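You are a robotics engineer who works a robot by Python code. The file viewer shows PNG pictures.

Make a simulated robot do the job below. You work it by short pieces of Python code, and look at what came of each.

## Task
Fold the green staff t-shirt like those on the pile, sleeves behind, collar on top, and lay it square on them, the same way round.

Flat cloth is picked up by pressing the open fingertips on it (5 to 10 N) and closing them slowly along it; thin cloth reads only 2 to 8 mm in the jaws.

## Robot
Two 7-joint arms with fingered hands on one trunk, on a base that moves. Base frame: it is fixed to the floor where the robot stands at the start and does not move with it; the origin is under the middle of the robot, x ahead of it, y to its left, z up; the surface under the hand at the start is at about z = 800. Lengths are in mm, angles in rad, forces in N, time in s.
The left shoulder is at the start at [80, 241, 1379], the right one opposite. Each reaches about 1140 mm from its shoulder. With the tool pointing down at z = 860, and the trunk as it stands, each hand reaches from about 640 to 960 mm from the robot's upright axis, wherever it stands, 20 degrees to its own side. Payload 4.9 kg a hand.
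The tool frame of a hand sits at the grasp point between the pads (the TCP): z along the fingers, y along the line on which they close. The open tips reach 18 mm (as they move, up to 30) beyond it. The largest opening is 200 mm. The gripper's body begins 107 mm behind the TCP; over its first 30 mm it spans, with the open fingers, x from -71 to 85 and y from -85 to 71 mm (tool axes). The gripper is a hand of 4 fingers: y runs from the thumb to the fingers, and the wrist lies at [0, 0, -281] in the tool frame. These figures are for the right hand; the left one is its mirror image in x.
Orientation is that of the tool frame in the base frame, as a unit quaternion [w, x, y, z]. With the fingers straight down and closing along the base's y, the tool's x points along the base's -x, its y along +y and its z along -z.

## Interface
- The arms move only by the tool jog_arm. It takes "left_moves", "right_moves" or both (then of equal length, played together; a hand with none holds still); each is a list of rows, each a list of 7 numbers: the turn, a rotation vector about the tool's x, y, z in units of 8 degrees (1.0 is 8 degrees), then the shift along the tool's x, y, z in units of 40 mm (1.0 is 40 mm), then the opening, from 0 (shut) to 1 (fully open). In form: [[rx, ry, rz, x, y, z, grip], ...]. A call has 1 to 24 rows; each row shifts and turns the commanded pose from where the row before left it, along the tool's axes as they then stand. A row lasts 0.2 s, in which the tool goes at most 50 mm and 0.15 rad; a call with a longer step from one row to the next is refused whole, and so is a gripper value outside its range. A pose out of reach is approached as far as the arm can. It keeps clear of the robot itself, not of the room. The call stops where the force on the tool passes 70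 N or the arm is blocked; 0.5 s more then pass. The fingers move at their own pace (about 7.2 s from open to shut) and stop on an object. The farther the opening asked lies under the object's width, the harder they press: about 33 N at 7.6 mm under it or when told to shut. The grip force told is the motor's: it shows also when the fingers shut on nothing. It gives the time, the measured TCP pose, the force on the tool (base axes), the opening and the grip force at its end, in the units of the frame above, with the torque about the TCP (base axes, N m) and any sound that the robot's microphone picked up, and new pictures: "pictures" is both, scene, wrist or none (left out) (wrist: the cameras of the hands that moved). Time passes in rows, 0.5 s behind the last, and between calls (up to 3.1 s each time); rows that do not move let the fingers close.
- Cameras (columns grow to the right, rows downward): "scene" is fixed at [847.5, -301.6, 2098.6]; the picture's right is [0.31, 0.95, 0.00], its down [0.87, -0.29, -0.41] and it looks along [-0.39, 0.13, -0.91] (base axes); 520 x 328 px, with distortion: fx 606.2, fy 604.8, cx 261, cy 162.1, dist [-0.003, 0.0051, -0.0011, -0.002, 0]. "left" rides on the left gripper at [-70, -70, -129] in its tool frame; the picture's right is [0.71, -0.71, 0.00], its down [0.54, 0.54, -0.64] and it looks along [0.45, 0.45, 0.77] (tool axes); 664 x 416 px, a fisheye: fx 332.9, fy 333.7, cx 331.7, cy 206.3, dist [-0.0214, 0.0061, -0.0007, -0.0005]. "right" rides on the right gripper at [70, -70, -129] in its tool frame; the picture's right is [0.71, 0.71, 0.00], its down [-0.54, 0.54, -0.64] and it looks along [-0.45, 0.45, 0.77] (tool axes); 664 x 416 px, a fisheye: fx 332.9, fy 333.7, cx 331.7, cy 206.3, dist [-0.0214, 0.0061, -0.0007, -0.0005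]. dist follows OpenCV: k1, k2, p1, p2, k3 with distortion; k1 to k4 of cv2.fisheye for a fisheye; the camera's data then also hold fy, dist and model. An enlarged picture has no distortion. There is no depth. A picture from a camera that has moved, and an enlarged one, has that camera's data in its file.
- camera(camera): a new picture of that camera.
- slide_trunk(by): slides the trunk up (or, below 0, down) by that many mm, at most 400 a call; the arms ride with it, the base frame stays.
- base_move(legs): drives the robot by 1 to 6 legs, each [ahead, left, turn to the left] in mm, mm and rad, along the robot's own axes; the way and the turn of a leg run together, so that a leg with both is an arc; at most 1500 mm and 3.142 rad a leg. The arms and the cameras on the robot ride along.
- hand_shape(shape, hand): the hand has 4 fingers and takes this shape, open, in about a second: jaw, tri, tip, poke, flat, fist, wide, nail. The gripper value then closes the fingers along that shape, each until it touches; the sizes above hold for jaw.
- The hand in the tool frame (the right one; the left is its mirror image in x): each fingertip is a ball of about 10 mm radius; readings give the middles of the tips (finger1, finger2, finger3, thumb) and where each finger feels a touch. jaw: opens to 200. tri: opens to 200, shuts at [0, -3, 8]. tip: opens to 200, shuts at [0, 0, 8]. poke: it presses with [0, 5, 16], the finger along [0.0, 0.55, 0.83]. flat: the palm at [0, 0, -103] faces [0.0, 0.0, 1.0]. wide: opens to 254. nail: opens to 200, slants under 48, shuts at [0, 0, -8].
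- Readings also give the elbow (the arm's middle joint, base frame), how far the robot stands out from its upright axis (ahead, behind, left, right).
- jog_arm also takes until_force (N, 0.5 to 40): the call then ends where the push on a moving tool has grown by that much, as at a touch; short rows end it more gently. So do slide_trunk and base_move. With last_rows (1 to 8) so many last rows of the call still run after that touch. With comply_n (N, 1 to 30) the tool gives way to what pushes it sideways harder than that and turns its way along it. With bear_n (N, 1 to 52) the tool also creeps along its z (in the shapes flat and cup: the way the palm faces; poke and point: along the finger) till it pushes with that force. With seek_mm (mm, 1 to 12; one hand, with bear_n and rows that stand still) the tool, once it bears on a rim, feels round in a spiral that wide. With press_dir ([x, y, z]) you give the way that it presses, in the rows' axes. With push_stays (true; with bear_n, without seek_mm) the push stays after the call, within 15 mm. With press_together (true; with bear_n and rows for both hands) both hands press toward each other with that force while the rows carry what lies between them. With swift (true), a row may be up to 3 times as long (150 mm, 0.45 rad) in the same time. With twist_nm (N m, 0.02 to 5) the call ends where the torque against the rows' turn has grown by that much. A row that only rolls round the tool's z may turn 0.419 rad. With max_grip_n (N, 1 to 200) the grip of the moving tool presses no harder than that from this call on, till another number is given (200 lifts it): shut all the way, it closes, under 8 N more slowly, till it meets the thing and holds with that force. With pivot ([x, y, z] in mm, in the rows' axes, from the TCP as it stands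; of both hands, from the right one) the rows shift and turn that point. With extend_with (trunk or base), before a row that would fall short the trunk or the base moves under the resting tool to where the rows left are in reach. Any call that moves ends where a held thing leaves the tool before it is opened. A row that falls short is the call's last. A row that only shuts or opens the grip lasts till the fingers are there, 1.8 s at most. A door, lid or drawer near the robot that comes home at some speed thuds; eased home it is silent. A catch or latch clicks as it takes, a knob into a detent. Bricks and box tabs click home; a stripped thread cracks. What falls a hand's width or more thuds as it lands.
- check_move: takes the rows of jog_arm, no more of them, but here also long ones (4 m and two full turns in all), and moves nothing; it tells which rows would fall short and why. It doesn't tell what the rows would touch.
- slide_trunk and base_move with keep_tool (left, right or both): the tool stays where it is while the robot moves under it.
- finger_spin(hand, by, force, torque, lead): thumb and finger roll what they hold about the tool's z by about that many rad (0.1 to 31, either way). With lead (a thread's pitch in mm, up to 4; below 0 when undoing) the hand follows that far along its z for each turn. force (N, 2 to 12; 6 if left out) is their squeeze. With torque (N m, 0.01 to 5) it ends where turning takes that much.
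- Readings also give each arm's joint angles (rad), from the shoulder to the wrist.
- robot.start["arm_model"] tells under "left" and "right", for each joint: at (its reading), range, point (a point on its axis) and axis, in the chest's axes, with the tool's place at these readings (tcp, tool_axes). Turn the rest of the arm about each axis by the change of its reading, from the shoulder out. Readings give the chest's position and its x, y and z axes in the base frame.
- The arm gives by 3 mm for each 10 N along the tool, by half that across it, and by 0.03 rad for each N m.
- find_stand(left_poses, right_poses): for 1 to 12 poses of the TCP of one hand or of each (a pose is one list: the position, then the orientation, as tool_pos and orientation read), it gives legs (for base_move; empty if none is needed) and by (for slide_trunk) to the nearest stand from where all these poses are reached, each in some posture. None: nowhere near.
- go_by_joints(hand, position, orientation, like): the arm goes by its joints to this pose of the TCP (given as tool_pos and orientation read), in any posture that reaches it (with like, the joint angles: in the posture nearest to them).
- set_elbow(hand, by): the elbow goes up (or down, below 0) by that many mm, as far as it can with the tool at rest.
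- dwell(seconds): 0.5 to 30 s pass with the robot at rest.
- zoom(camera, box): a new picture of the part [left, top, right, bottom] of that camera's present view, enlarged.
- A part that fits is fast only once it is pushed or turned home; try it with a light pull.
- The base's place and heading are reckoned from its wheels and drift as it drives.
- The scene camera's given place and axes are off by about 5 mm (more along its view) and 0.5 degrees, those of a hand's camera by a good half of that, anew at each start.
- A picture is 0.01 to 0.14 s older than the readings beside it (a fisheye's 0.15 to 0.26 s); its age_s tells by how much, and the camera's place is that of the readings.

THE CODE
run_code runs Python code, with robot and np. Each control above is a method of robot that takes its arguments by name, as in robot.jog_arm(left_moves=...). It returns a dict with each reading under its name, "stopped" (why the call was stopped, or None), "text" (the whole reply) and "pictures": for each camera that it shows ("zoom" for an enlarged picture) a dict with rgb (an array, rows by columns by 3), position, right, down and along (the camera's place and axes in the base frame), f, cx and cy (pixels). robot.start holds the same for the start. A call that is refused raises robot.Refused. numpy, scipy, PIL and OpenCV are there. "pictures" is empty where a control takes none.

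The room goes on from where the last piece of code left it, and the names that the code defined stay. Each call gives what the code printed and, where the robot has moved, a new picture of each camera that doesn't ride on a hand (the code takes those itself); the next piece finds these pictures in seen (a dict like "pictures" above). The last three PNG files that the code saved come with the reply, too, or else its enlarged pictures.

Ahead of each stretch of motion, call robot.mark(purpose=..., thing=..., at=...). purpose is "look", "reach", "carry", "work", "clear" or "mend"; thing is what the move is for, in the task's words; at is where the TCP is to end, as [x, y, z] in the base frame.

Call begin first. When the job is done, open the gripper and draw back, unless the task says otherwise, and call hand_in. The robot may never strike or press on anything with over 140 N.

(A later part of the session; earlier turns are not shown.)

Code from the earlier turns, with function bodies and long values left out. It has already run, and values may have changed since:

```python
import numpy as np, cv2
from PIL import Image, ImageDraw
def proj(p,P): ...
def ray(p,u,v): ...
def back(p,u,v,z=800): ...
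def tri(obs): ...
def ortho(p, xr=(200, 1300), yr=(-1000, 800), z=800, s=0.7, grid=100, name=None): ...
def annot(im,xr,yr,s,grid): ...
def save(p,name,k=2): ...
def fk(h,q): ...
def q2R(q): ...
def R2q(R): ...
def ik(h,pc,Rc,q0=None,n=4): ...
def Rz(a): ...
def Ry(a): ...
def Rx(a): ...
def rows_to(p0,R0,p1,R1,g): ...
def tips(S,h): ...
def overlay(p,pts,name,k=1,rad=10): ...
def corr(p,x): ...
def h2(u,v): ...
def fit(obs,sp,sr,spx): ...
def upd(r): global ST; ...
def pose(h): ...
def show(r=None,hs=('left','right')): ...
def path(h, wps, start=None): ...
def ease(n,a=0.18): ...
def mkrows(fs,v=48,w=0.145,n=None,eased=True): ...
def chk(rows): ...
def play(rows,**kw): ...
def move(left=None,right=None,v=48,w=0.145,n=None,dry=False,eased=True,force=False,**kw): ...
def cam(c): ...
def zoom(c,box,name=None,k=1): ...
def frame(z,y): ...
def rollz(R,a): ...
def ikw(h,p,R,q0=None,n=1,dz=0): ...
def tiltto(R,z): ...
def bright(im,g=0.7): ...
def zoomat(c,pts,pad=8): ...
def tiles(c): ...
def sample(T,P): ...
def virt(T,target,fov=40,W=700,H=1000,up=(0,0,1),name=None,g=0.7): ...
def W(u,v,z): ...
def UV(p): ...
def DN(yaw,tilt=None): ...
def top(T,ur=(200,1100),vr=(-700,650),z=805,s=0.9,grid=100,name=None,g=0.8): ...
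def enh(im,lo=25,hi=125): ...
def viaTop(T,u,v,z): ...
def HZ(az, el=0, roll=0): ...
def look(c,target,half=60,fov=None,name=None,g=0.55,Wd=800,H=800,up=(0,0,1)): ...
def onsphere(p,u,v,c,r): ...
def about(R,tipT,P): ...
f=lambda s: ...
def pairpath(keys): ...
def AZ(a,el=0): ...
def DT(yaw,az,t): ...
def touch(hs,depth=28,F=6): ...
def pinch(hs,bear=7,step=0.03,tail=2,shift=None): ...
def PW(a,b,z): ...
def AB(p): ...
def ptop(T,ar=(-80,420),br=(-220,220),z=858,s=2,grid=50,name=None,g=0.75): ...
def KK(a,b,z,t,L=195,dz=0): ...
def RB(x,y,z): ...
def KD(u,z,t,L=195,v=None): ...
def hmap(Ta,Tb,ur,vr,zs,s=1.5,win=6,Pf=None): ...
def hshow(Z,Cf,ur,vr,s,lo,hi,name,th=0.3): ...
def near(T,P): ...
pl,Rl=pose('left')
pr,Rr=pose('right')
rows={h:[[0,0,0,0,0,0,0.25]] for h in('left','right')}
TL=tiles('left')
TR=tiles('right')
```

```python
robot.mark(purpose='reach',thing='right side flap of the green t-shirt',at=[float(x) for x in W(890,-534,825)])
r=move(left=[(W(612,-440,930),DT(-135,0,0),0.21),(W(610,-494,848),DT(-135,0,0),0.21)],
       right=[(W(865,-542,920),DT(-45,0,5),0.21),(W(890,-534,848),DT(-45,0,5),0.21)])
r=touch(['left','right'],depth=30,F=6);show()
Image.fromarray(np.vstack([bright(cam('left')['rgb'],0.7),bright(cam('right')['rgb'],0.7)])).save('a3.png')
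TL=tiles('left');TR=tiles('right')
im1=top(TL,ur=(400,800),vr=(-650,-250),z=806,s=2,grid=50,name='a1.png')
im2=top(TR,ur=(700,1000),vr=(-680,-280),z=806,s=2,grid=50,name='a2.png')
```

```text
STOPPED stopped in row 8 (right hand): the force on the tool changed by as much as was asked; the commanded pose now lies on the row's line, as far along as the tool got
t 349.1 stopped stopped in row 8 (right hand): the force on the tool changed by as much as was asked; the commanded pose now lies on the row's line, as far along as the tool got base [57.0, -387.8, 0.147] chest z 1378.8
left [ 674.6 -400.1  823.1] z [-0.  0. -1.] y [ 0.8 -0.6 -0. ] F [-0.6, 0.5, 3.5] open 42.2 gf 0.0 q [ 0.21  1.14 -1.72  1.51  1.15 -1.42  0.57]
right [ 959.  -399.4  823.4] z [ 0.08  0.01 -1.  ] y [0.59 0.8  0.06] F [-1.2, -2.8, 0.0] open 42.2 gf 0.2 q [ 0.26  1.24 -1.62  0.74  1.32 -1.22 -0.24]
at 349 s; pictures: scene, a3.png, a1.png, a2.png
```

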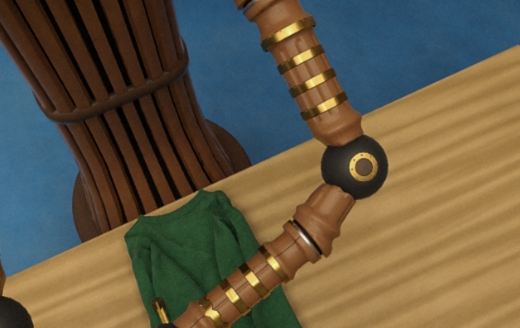

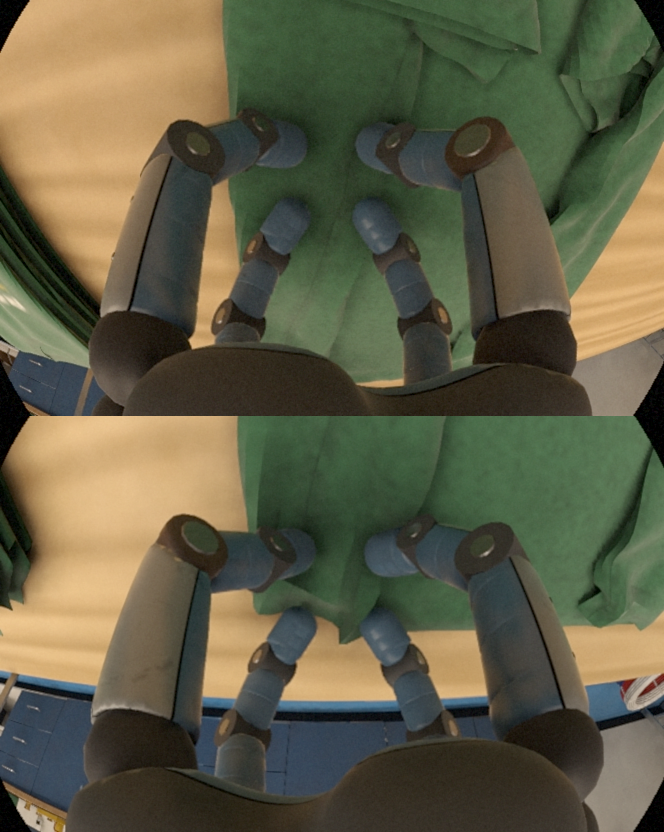

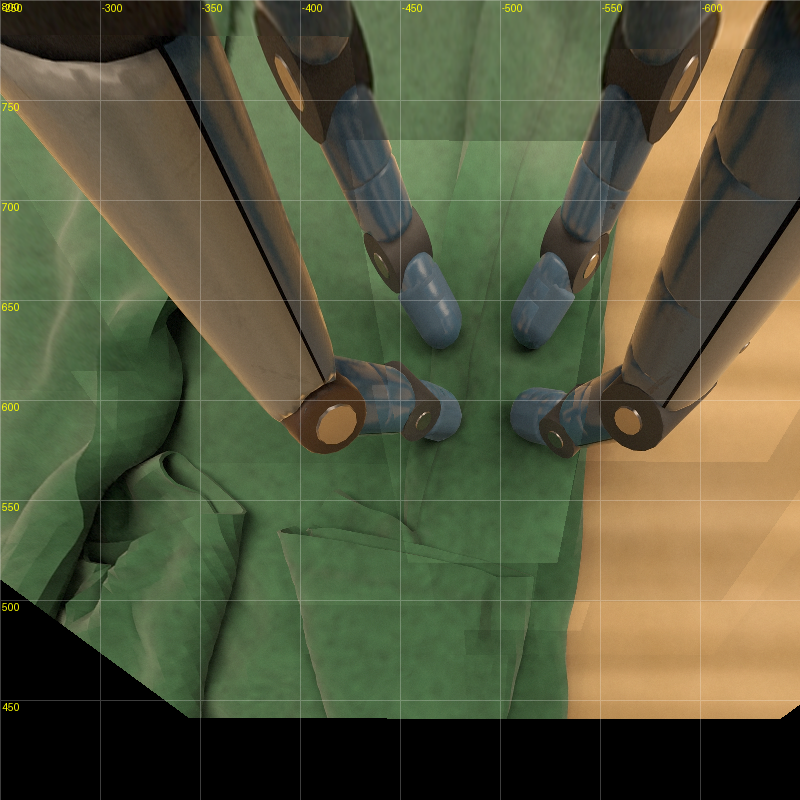

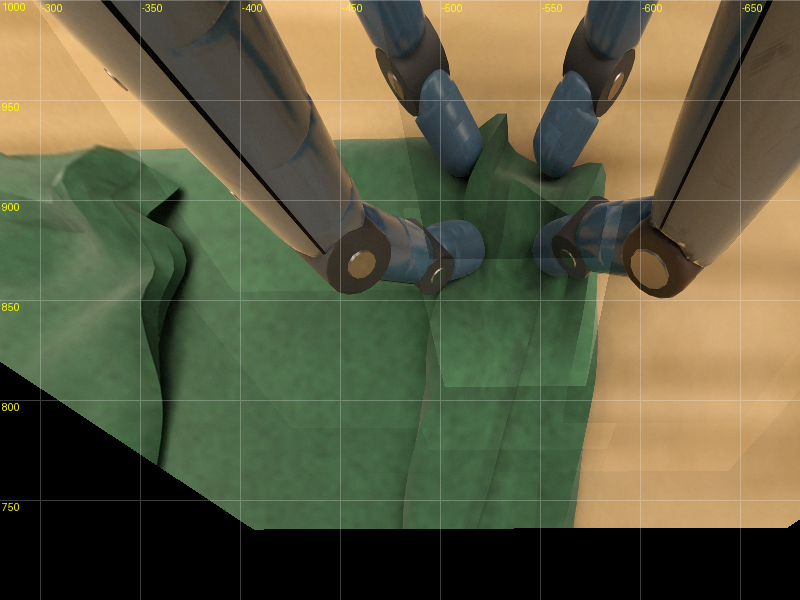

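```python
robot.mark(purpose='work',thing='right side flap of the green t-shirt',at=[float(x) for x in W(890,-418,832)])
r=pinch(['left','right'],bear=4,shift={'right':W(0,11,0),'left':W(0,6,0)});show()
pl,Rl=pose('left');pr,Rr=pose('right');print(UV(pl),UV(pr))
r=move(left=[(W(610,-478,846),Rl,0)],right=[(W(889,-503,852),Rr,0)],v=12);show()
Image.fromarray(np.vstack([bright(cam('left')['rgb'],0.7),bright(cam('right')['rgb'],0.7)])).save('a3.png')
TL=tiles('left');TR=tiles('right')
im1=top(TL,ur=(400,1000),vr=(-650,-250),z=803,s=1.6,grid=50,name='a1.png')
im2=top(TR,ur=(700,1000),vr=(-680,-230),z=803,s=2,grid=50,name='a2.png')
```

```text
t 351.4 stopped None base [57.0, -387.8, 0.147] chest z 1378.9
left [ 673.8 -394.6  816.4] z [-0. -0. -1.] y [ 0.8 -0.6 -0. ] F [-0.3, -0.2, 5.2] open 30.3 gf 32.7 q [ 0.22  1.13 -1.72  1.51  1.14 -1.41  0.56]
right [ 958.9 -388.8  815.9] z [ 0.09  0.01 -1.  ] y [0.59 0.8  0.06] F [-0.8, -6.0, 3.8] open 33.7 gf 33.3 q [ 0.22  1.23 -1.61  0.7   1.32 -1.2  -0.25]
[ 609.8 -487.7  816.4] [ 892.7 -523.2  815.9]
t 353.4 stopped None base [57.0, -387.8, 0.147] chest z 1378.8
left [ 672.5 -384.6  843.6] z [-0. -0. -1.] y [ 0.8 -0.6 -0. ] F [-1.3, 0.2, -1.5] open 28.1 gf 32.8 q [ 0.26  1.16 -1.7   1.57  1.15 -1.45  0.58]
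right [ 950.9 -368.4  850.7] z [ 0.09  0.01 -1.  ] y [0.59 0.8  0.06] F [-0.2, -2.9, 0.4] open 29.6 gf 33.2 q [ 0.24  1.26 -1.6   0.81  1.3  -1.26 -0.17]
at 357 s; pictures: scene, a3.png, a1.png, a2.png
```

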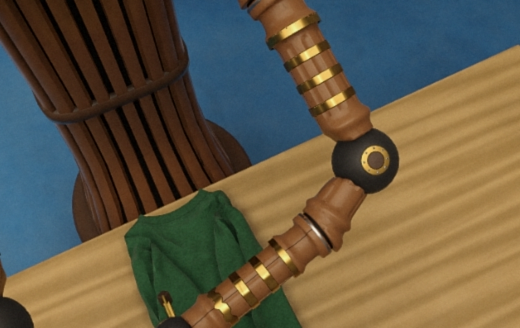

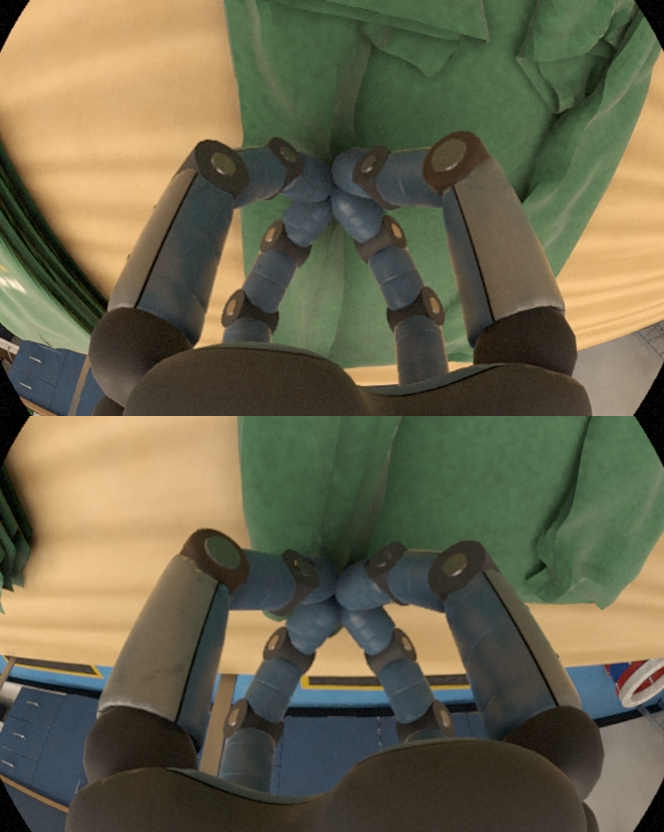

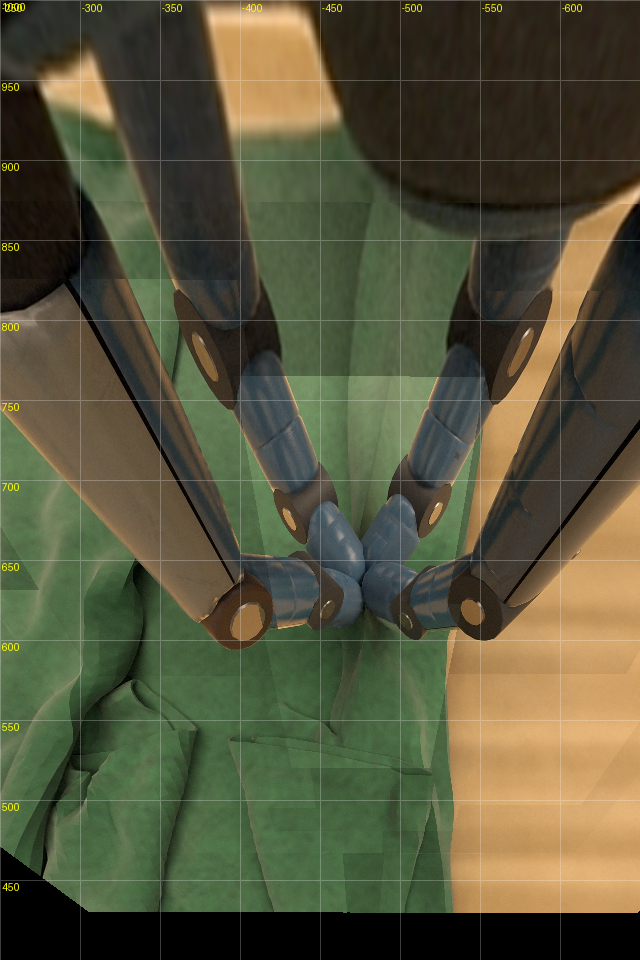

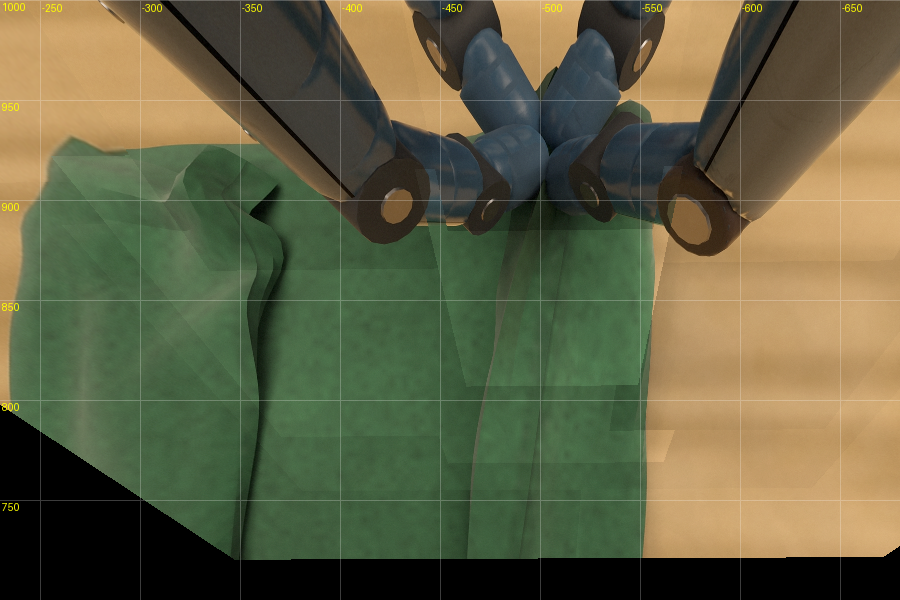

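```python
look('left',W(590,-478,810),half=100,name='a1.png')
look('right',W(860,-480,810),half=110,name='a2.png')
look('left',W(850,-470,810),half=110,name='a3.png');
```

```text
at 362 s; pictures: a1.png, a2.png, a3.png
```

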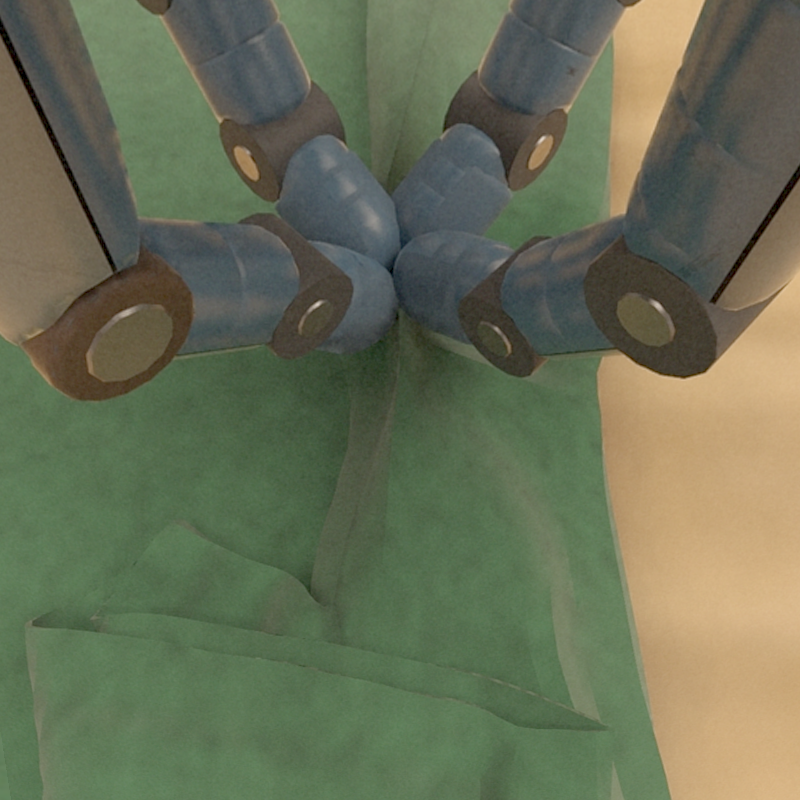

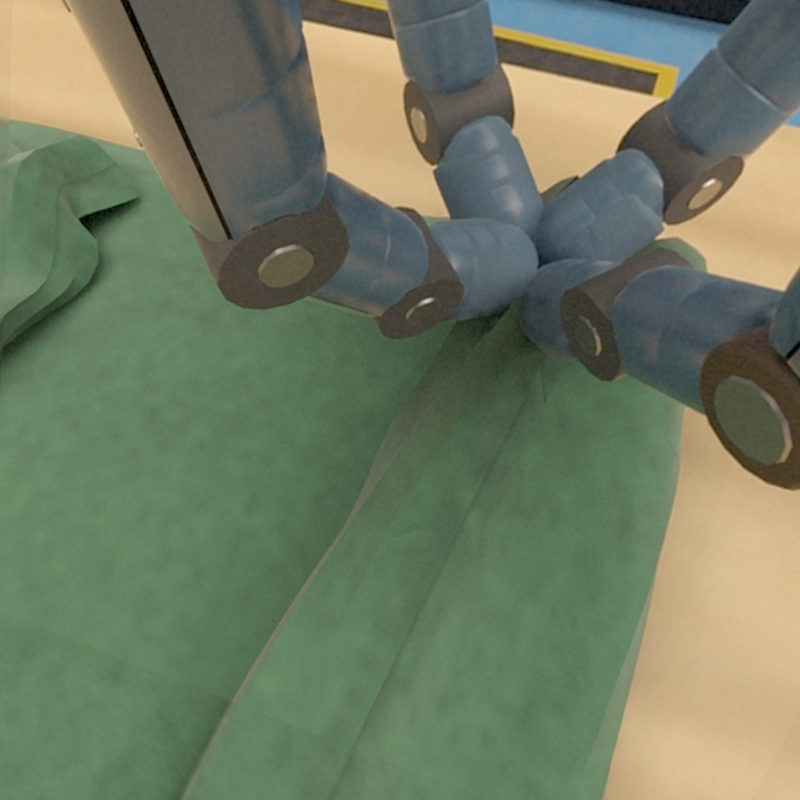

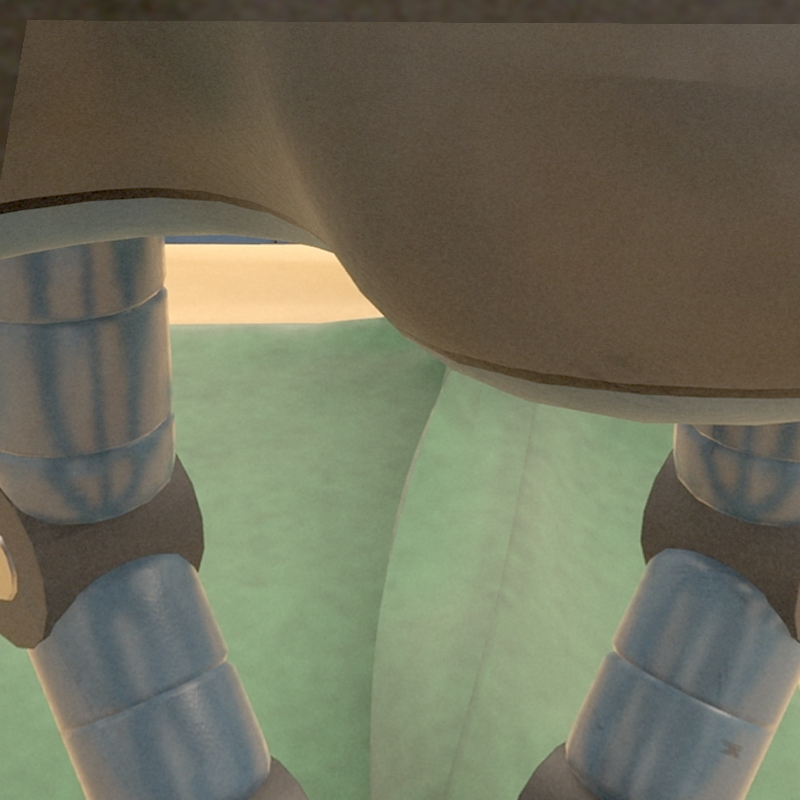

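```python
r=move(left=[(W(610,-462,841),Rl,0)],right=[(W(886,-462,845),Rr,0)],v=12);show()
Image.fromarray(np.vstack([bright(cam('left')['rgb'],0.7),bright(cam('right')['rgb'],0.7)])).save('a3.png')
TL=tiles('left');TR=tiles('right')
im1=top(TL,ur=(400,1000),vr=(-650,-250),z=803,s=1.6,grid=50,name='a1.png')
im2=top(TR,ur=(700,1000),vr=(-680,-230),z=803,s=2,grid=50,name='a2.png')
```

```text
t 366.1 stopped None base [57.0, -387.8, 0.147] chest z 1379.0
left [ 670.3 -368.9  841.1] z [-0. -0. -1.] y [ 0.8 -0.6 -0. ] F [0.5, -0.9, -0.8] open 27.8 gf 33.1 q [ 0.29  1.16 -1.72  1.6   1.15 -1.44  0.57]
right [ 942.8 -328.6  844.2] z [ 0.09  0.01 -1.  ] y [0.59 0.8  0.06] F [0.3, -2.0, -2.2] open 29.2 gf 32.9 q [ 0.16  1.25 -1.58  0.75  1.29 -1.26 -0.15]
at 369 s; pictures: scene, a3.png, a1.png, a2.png
```

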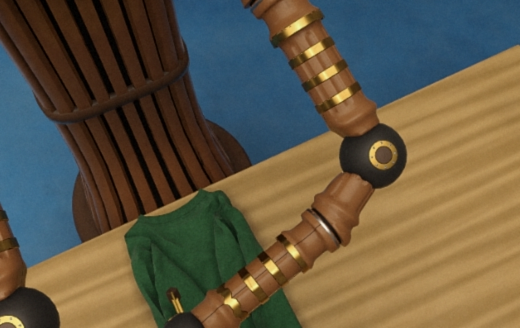

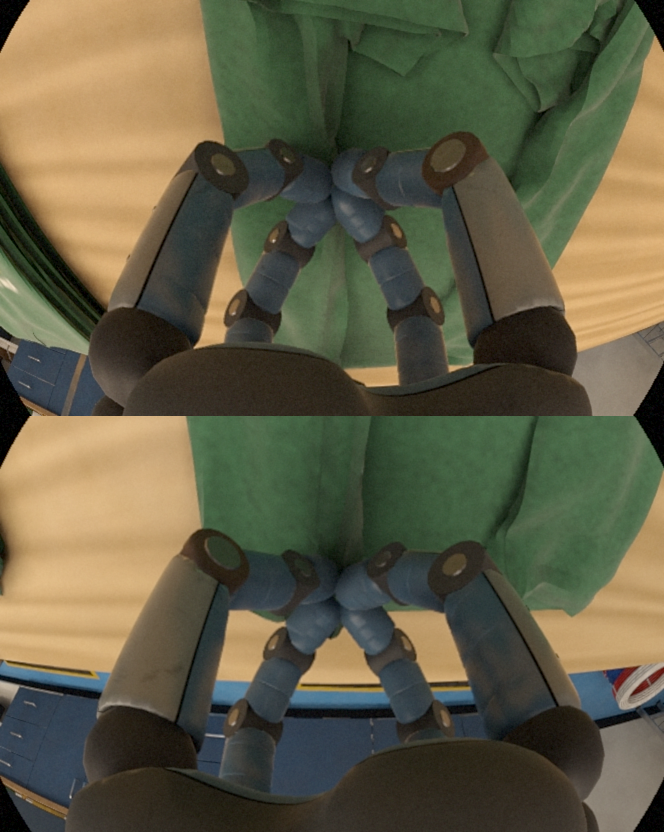

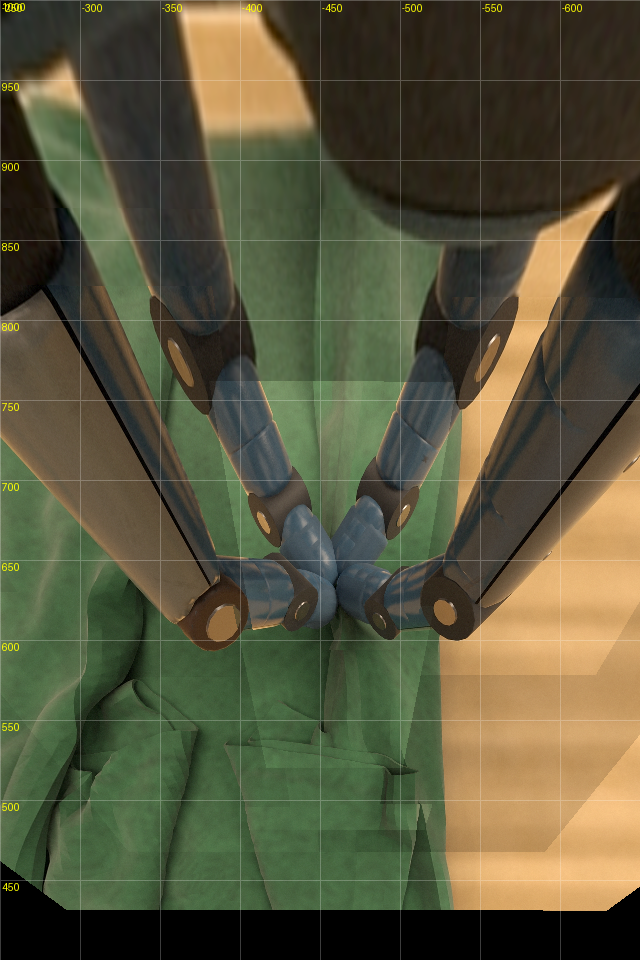

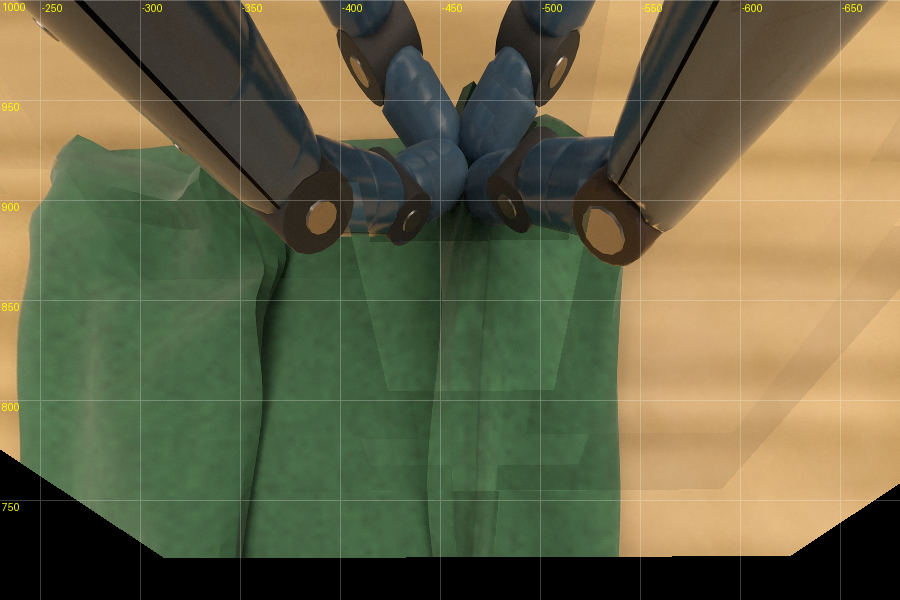

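```python
r=move(left=[(W(610,-450,832),Rl,0)],right=[(W(885,-428,833),Rr,0)],v=12)
robot.mark(purpose='clear',thing='right side flap of the green t-shirt',at=[float(x) for x in W(800,-500,1000)])
r=play({h:[[0,0,0,0,0,0,0.25]] for h in('left','right')});show()
Image.fromarray(np.vstack([bright(cam('left')['rgb'],0.7),bright(cam('right')['rgb'],0.7)])).save('a3.png')
TL=tiles('left');TR=tiles('right')
im1=top(TL,ur=(400,1000),vr=(-650,-250),z=803,s=1.6,grid=50,name='a1.png')
im2=top(TR,ur=(700,1000),vr=(-680,-230),z=803,s=2,grid=50,name='a2.png')
```

```text
t 375.6 stopped None base [57.0, -387.8, 0.147] chest z 1378.0
left [ 668.6 -356.8  832.4] z [-0. -0. -1.] y [ 0.8 -0.6 -0. ] F [0.0, 0.6, -1.0] open 49.6 gf 0.0 q [ 0.32  1.15 -1.74  1.6   1.14 -1.44  0.56]
right [ 938.3 -295.5  833.8] z [ 0.09  0.01 -1.  ] y [0.59 0.8  0.06] F [0.4, -1.7, -0.9] open 48.1 gf 0.0 q [ 0.08  1.25 -1.61  0.67  1.33 -1.22 -0.14]
at 376 s; pictures: scene, a3.png, a1.png, a2.png
```

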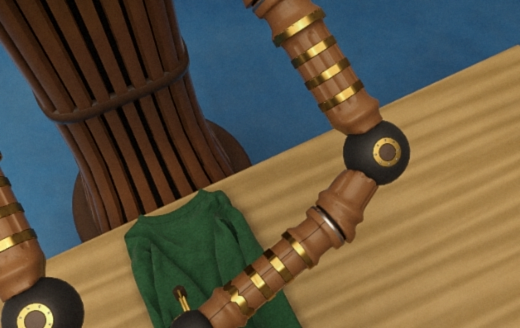

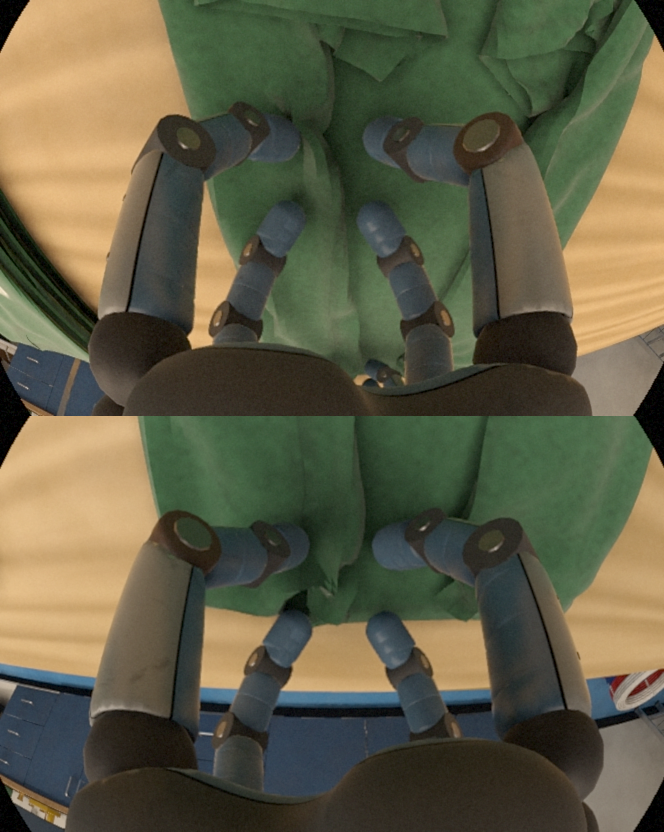

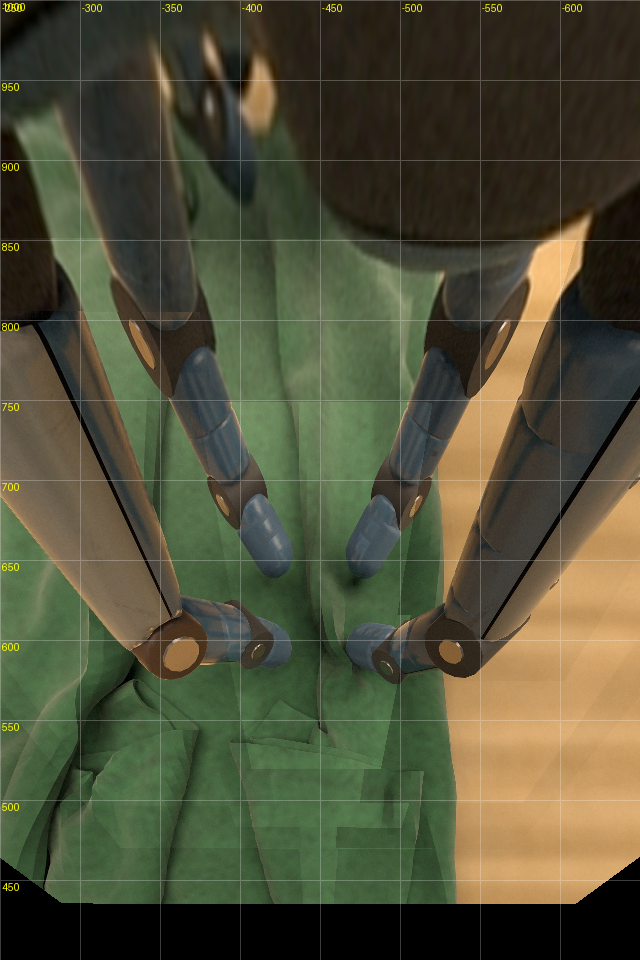

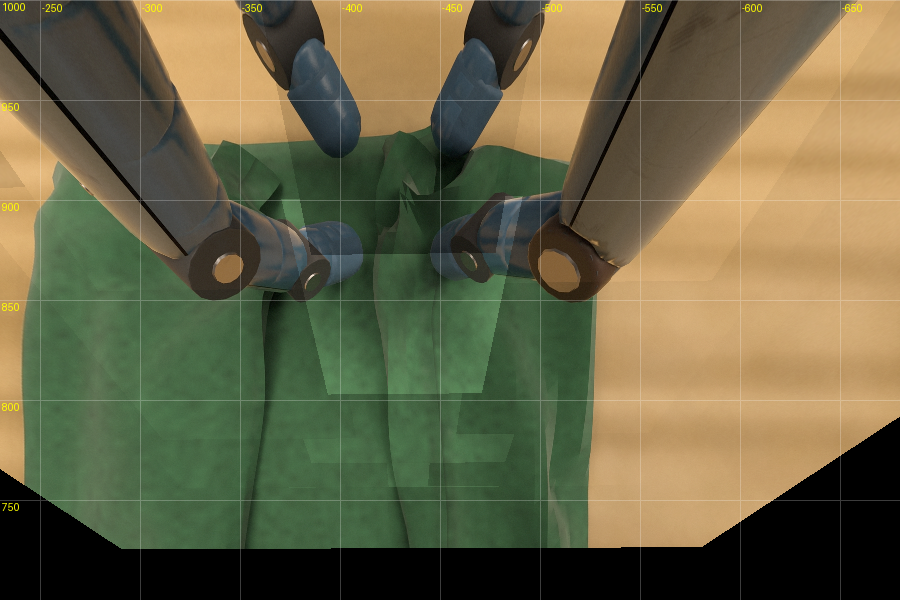

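```python
robot.mark(purpose='reach',thing='hem corners of the green t-shirt',at=[float(x) for x in W(910,-390,825)])
r=move(left=[(W(610,-445,872),Rl,0.25),(W(660,-330,950),DT(-135,0,0),0.25),(W(800,-262,975),DT(-135,0,4),0.25)],
       right=[(W(884,-432,875),Rr,0.25),(W(860,-490,940),DT(-45,0,5),0.25),(W(830,-516,975),DT(-45,0,5),0.25)]);show()
TL=tiles('left');TR=tiles('right')
im1=top(TL,ur=(500,1000),vr=(-600,-180),z=806,s=2,grid=50,name='a1.png')
im2=top(TR,ur=(500,1000),vr=(-600,-180),z=806,s=2,grid=50,name='a2.png')
im3=top(tiles('scene'),ur=(200,620),vr=(-620,-200),z=806,s=2,grid=50,name='a3.png')
```

```text
t 379.1 stopped None base [57.0, -387.8, 0.147] chest z 1378.9
left [ 828.6 -144.2  974.8] z [ 0.07  0.01 -1.  ] y [ 0.8  -0.6   0.05] F [0.1, 0.6, -1.3] open 49.6 gf 0.0 q [ 0.52  1.36 -1.57  1.4   1.3  -1.49  0.1 ]
right [ 895.6 -392.2  974.1] z [ 0.08  0.01 -1.  ] y [0.6  0.8  0.06] F [-1.1, -4.0, -1.9] open 48.1 gf 0.0 q [ 0.48  1.39 -1.6   1.3   1.34 -1.44  0.06]
at 379 s; pictures: scene, a1.png, a2.png, a3.png
```

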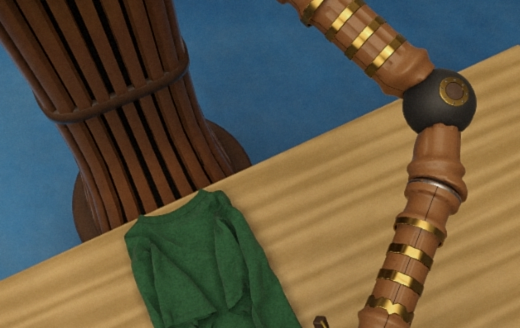

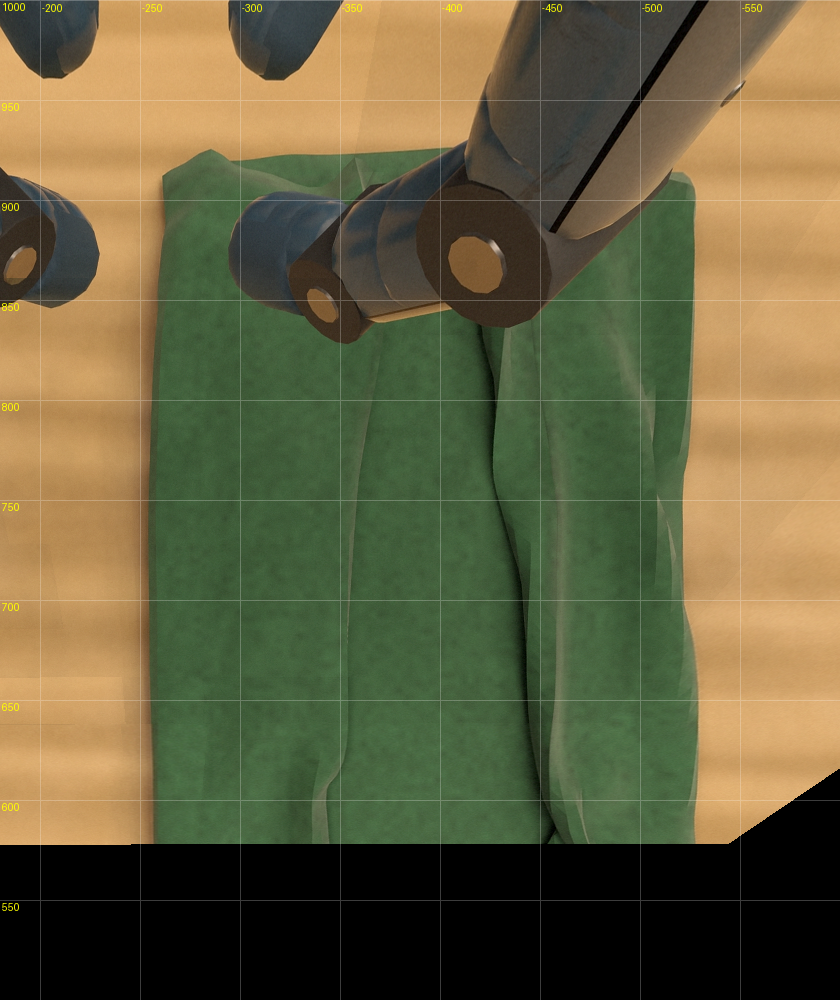

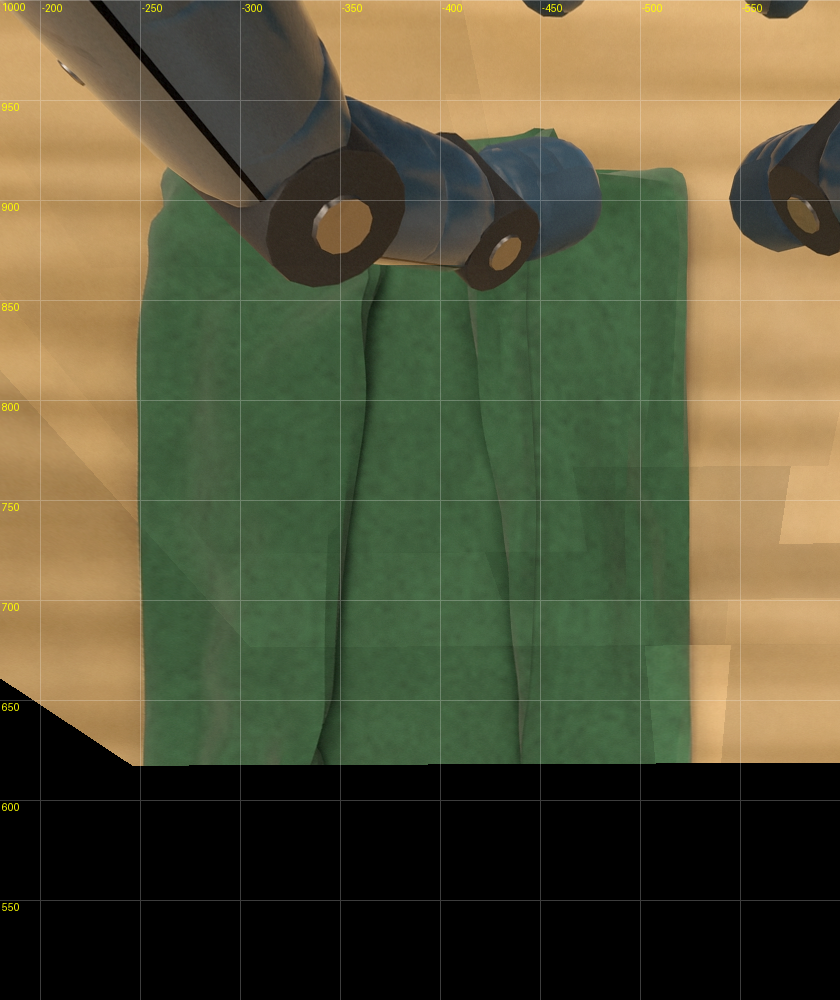

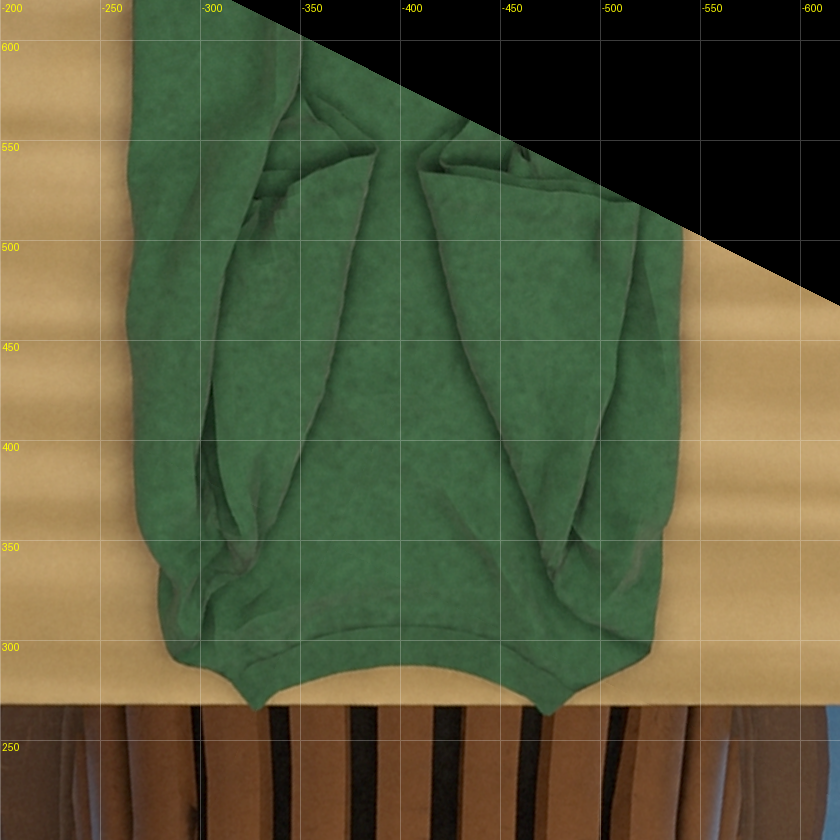

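```python
for t in (0,2,4):
    print(t,move(left=[(W(897,-279,820),DT(-135,0,t),0.25)],right=[(W(897,-505,820),DT(-45,0,t),0.25)],dry=True))
print(HZ(0).round(2), DT(-135,0,90).round(2), DT(-45,0,90).round(2),sep='\n')
```

```text
rows 5 left hand would fall short: row 5 (row 5: the arm is stretched; short by 8.0 mm and 0.0 rad; the last pose is in reach with the trunk moved by -50.0 mm; with extend_with the robot looks for a place from which the rows are in reach)
right hand would fall short: row 5 (row 5: the arm is stretched; short by 6.0 mm and 0.0 rad; the last pose is in reach with the trunk moved by -50.0 mm; with extend_with the robot looks for a place from which the rows are in reach)
0 False
rows 5 ok
2 True
rows 5 ok
4 True
[[ 0.1  -0.1   0.99]
 [-0.7   0.7   0.14]
 [-0.71 -0.71  0.  ]]
[[-0.1   0.1   0.99]
 [ 0.7  -0.7   0.14]
 [ 0.71  0.71 -0.  ]]
[[-0.1  -0.1   0.99]
 [ 0.7   0.7   0.14]
 [-0.71  0.71 -0.  ]]
at 379 s; pictures: scene
```

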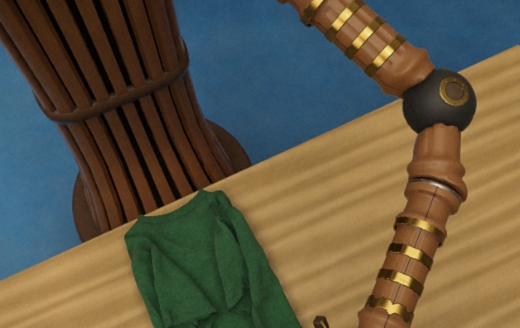

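```python
r=upd(robot.slide_trunk(by=-80));show()
r=move(left=[(W(888,-277,875),DT(-135,0,0),0.25),(W(897,-279,846),DT(-135,0,0),0.25)],right=[(W(890,-506,875),DT(-45,0,0),0.25),(W(897,-505,846),DT(-45,0,0),0.25)],v=30)
r=touch(['left','right'],depth=30,F=6);show()
Image.fromarray(np.vstack([bright(cam('left')['rgb'],0.7),bright(cam('right')['rgb'],0.7)])).save('a3.png')
TL=tiles('left');TR=tiles('right')
im1=top(TL,ur=(750,1000),vr=(-450,-150),z=804,s=2.5,grid=50,name='a1.png')
im2=top(TR,ur=(750,1000),vr=(-630,-330),z=804,s=2.5,grid=50,name='a2.png')
```

```text
t 380.6 stopped None base [57.0, -387.8, 0.147] chest z 1299.7
left [ 827.7 -145.1  896.3] z [ 0.07  0.01 -1.  ] y [ 0.8  -0.6   0.05] F [0.1, 1.7, -1.0] open 49.6 gf 0.1 q [ 0.52  1.36 -1.58  1.4   1.31 -1.48  0.11]
right [ 895.2 -392.5  895.5] z [ 0.08  0.01 -1.  ] y [0.6  0.8  0.06] F [-2.5, -2.3, -2.7] open 48.1 gf 0.0 q [ 0.48  1.39 -1.6   1.3   1.34 -1.43  0.06]
STOPPED stopped in row 8 (right hand): the force on the tool changed by as much as was asked; the commanded pose now lies on the row's line, as far along as the tool got
t 385.4 stopped stopped in row 8 (right hand): the force on the tool changed by as much as was asked; the commanded pose now lies on the row's line, as far along as the tool got base [57.0, -387.8, 0.147] chest z 1299.5
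left [ 929.1 -147.4  821.7] z [-0.   -0.01 -1.  ] y [ 0.8 -0.6  0. ] F [-0.6, 0.2, 4.1] open 49.6 gf 0.1 q [ 0.14  1.3  -1.48  0.61  1.34 -1.4  -0.32]
right [ 961.4 -369.2  820.9] z [-0.01  0.   -1.  ] y [ 0.6  0.8 -0. ] F [-2.2, -2.7, 1.4] open 50.3 gf 0.0 q [ 0.16  1.31 -1.52  0.63  1.38 -1.39 -0.3 ]
at 385 s; pictures: scene, a3.png, a1.png, a2.png
```

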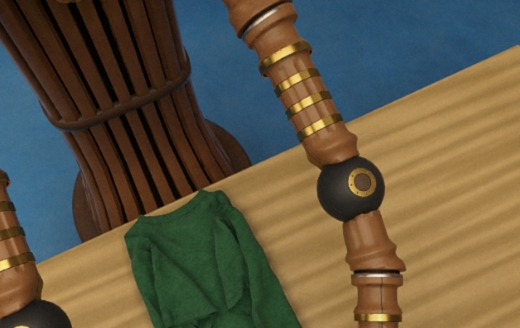

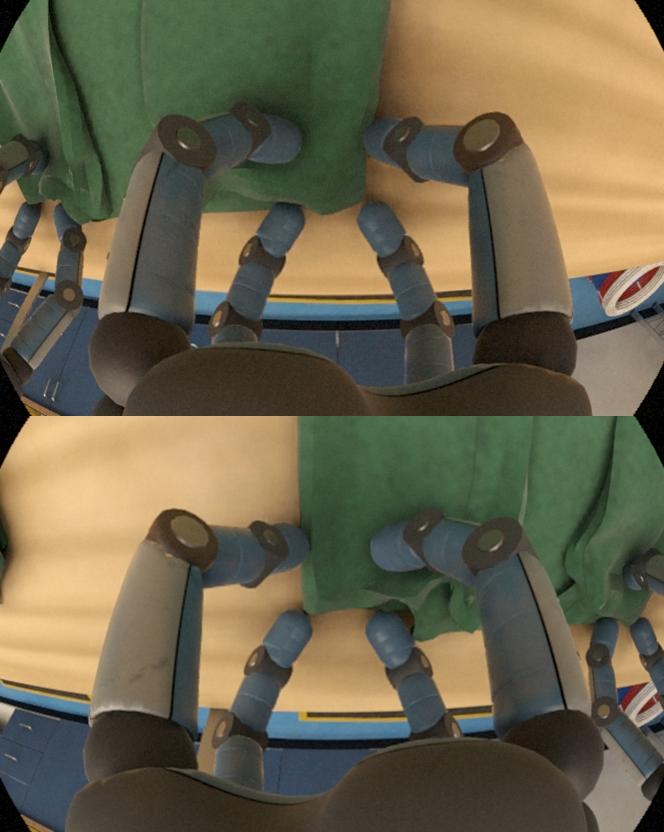

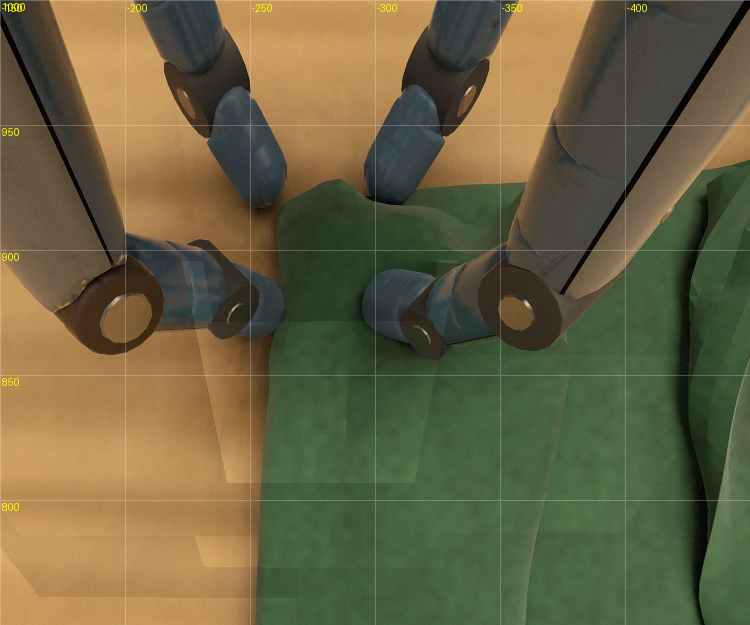

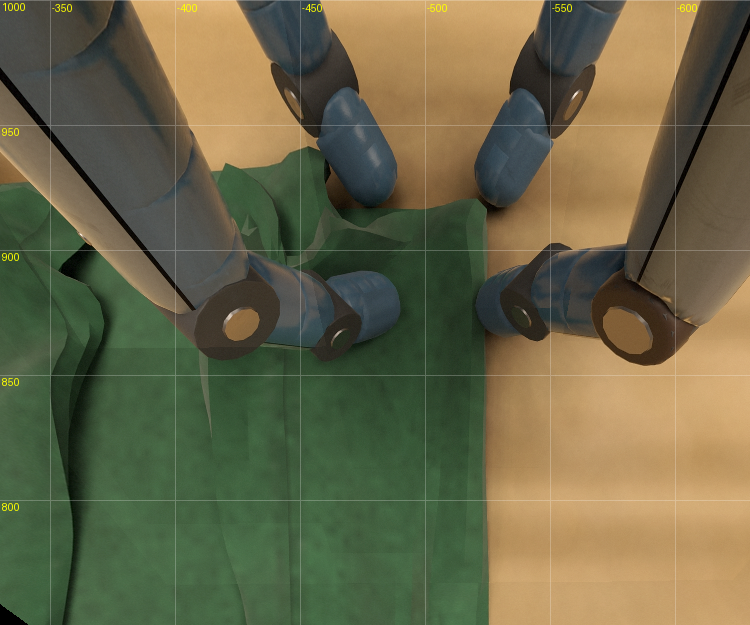

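```python
robot.mark(purpose='work',thing='green t-shirt: fold the hem up to the shoulders',at=[float(x) for x in W(300,-392,832)])
r=pinch(['left','right'],bear=7);show()
r=move(left=[(W(890,-279,845),DT(-135,0,0),0),(W(850,-280,895),DT(-135,0,0),0)],right=[(W(890,-505,845),DT(-45,0,0),0),(W(850,-504,895),DT(-45,0,0),0)],v=24);show()
Image.fromarray(np.vstack([bright(cam('left')['rgb'],0.7),bright(cam('right')['rgb'],0.7)])).save('a3.png')
look('left',W(850,-470,860),half=110,name='a1.png')
look('right',W(850,-310,860),half=110,name='a2.png');
```

```text
t 390.1 stopped None base [57.0, -387.8, 0.147] chest z 1299.7
left [ 929.4 -147.2  816.7] z [ 0. -0. -1.] y [ 0.8 -0.6  0. ] F [-0.1, 0.1, 6.7] open 26.3 gf 32.9 q [ 0.13  1.3  -1.47  0.6   1.34 -1.39 -0.32]
right [ 961.3 -370.2  815.3] z [-0. -0. -1.] y [ 0.6  0.8 -0. ] F [-2.5, -0.6, 6.9] open 23.7 gf 32.8 q [ 0.15  1.3  -1.51  0.61  1.37 -1.39 -0.31]
t 391.7 stopped None base [57.0, -387.8, 0.147] chest z 1300.1
left [ 880.2 -154.1  890.5] z [-0.  0. -1.] y [ 0.8  -0.59 -0.  ] F [-0.5, 0.6, -1.6] open 26.3 gf 32.8 q [ 0.34  1.34 -1.48  1.07  1.32 -1.54 -0.07]
right [ 913.3 -376.1  891.8] z [-0. -0. -1.] y [ 0.6  0.8 -0. ] F [0.1, -3.2, -1.8] open 23.7 gf 33.2 q [ 0.36  1.36 -1.52  1.08  1.36 -1.51 -0.06]
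at 392 s; pictures: scene, a3.png, a1.png, a2.png
```

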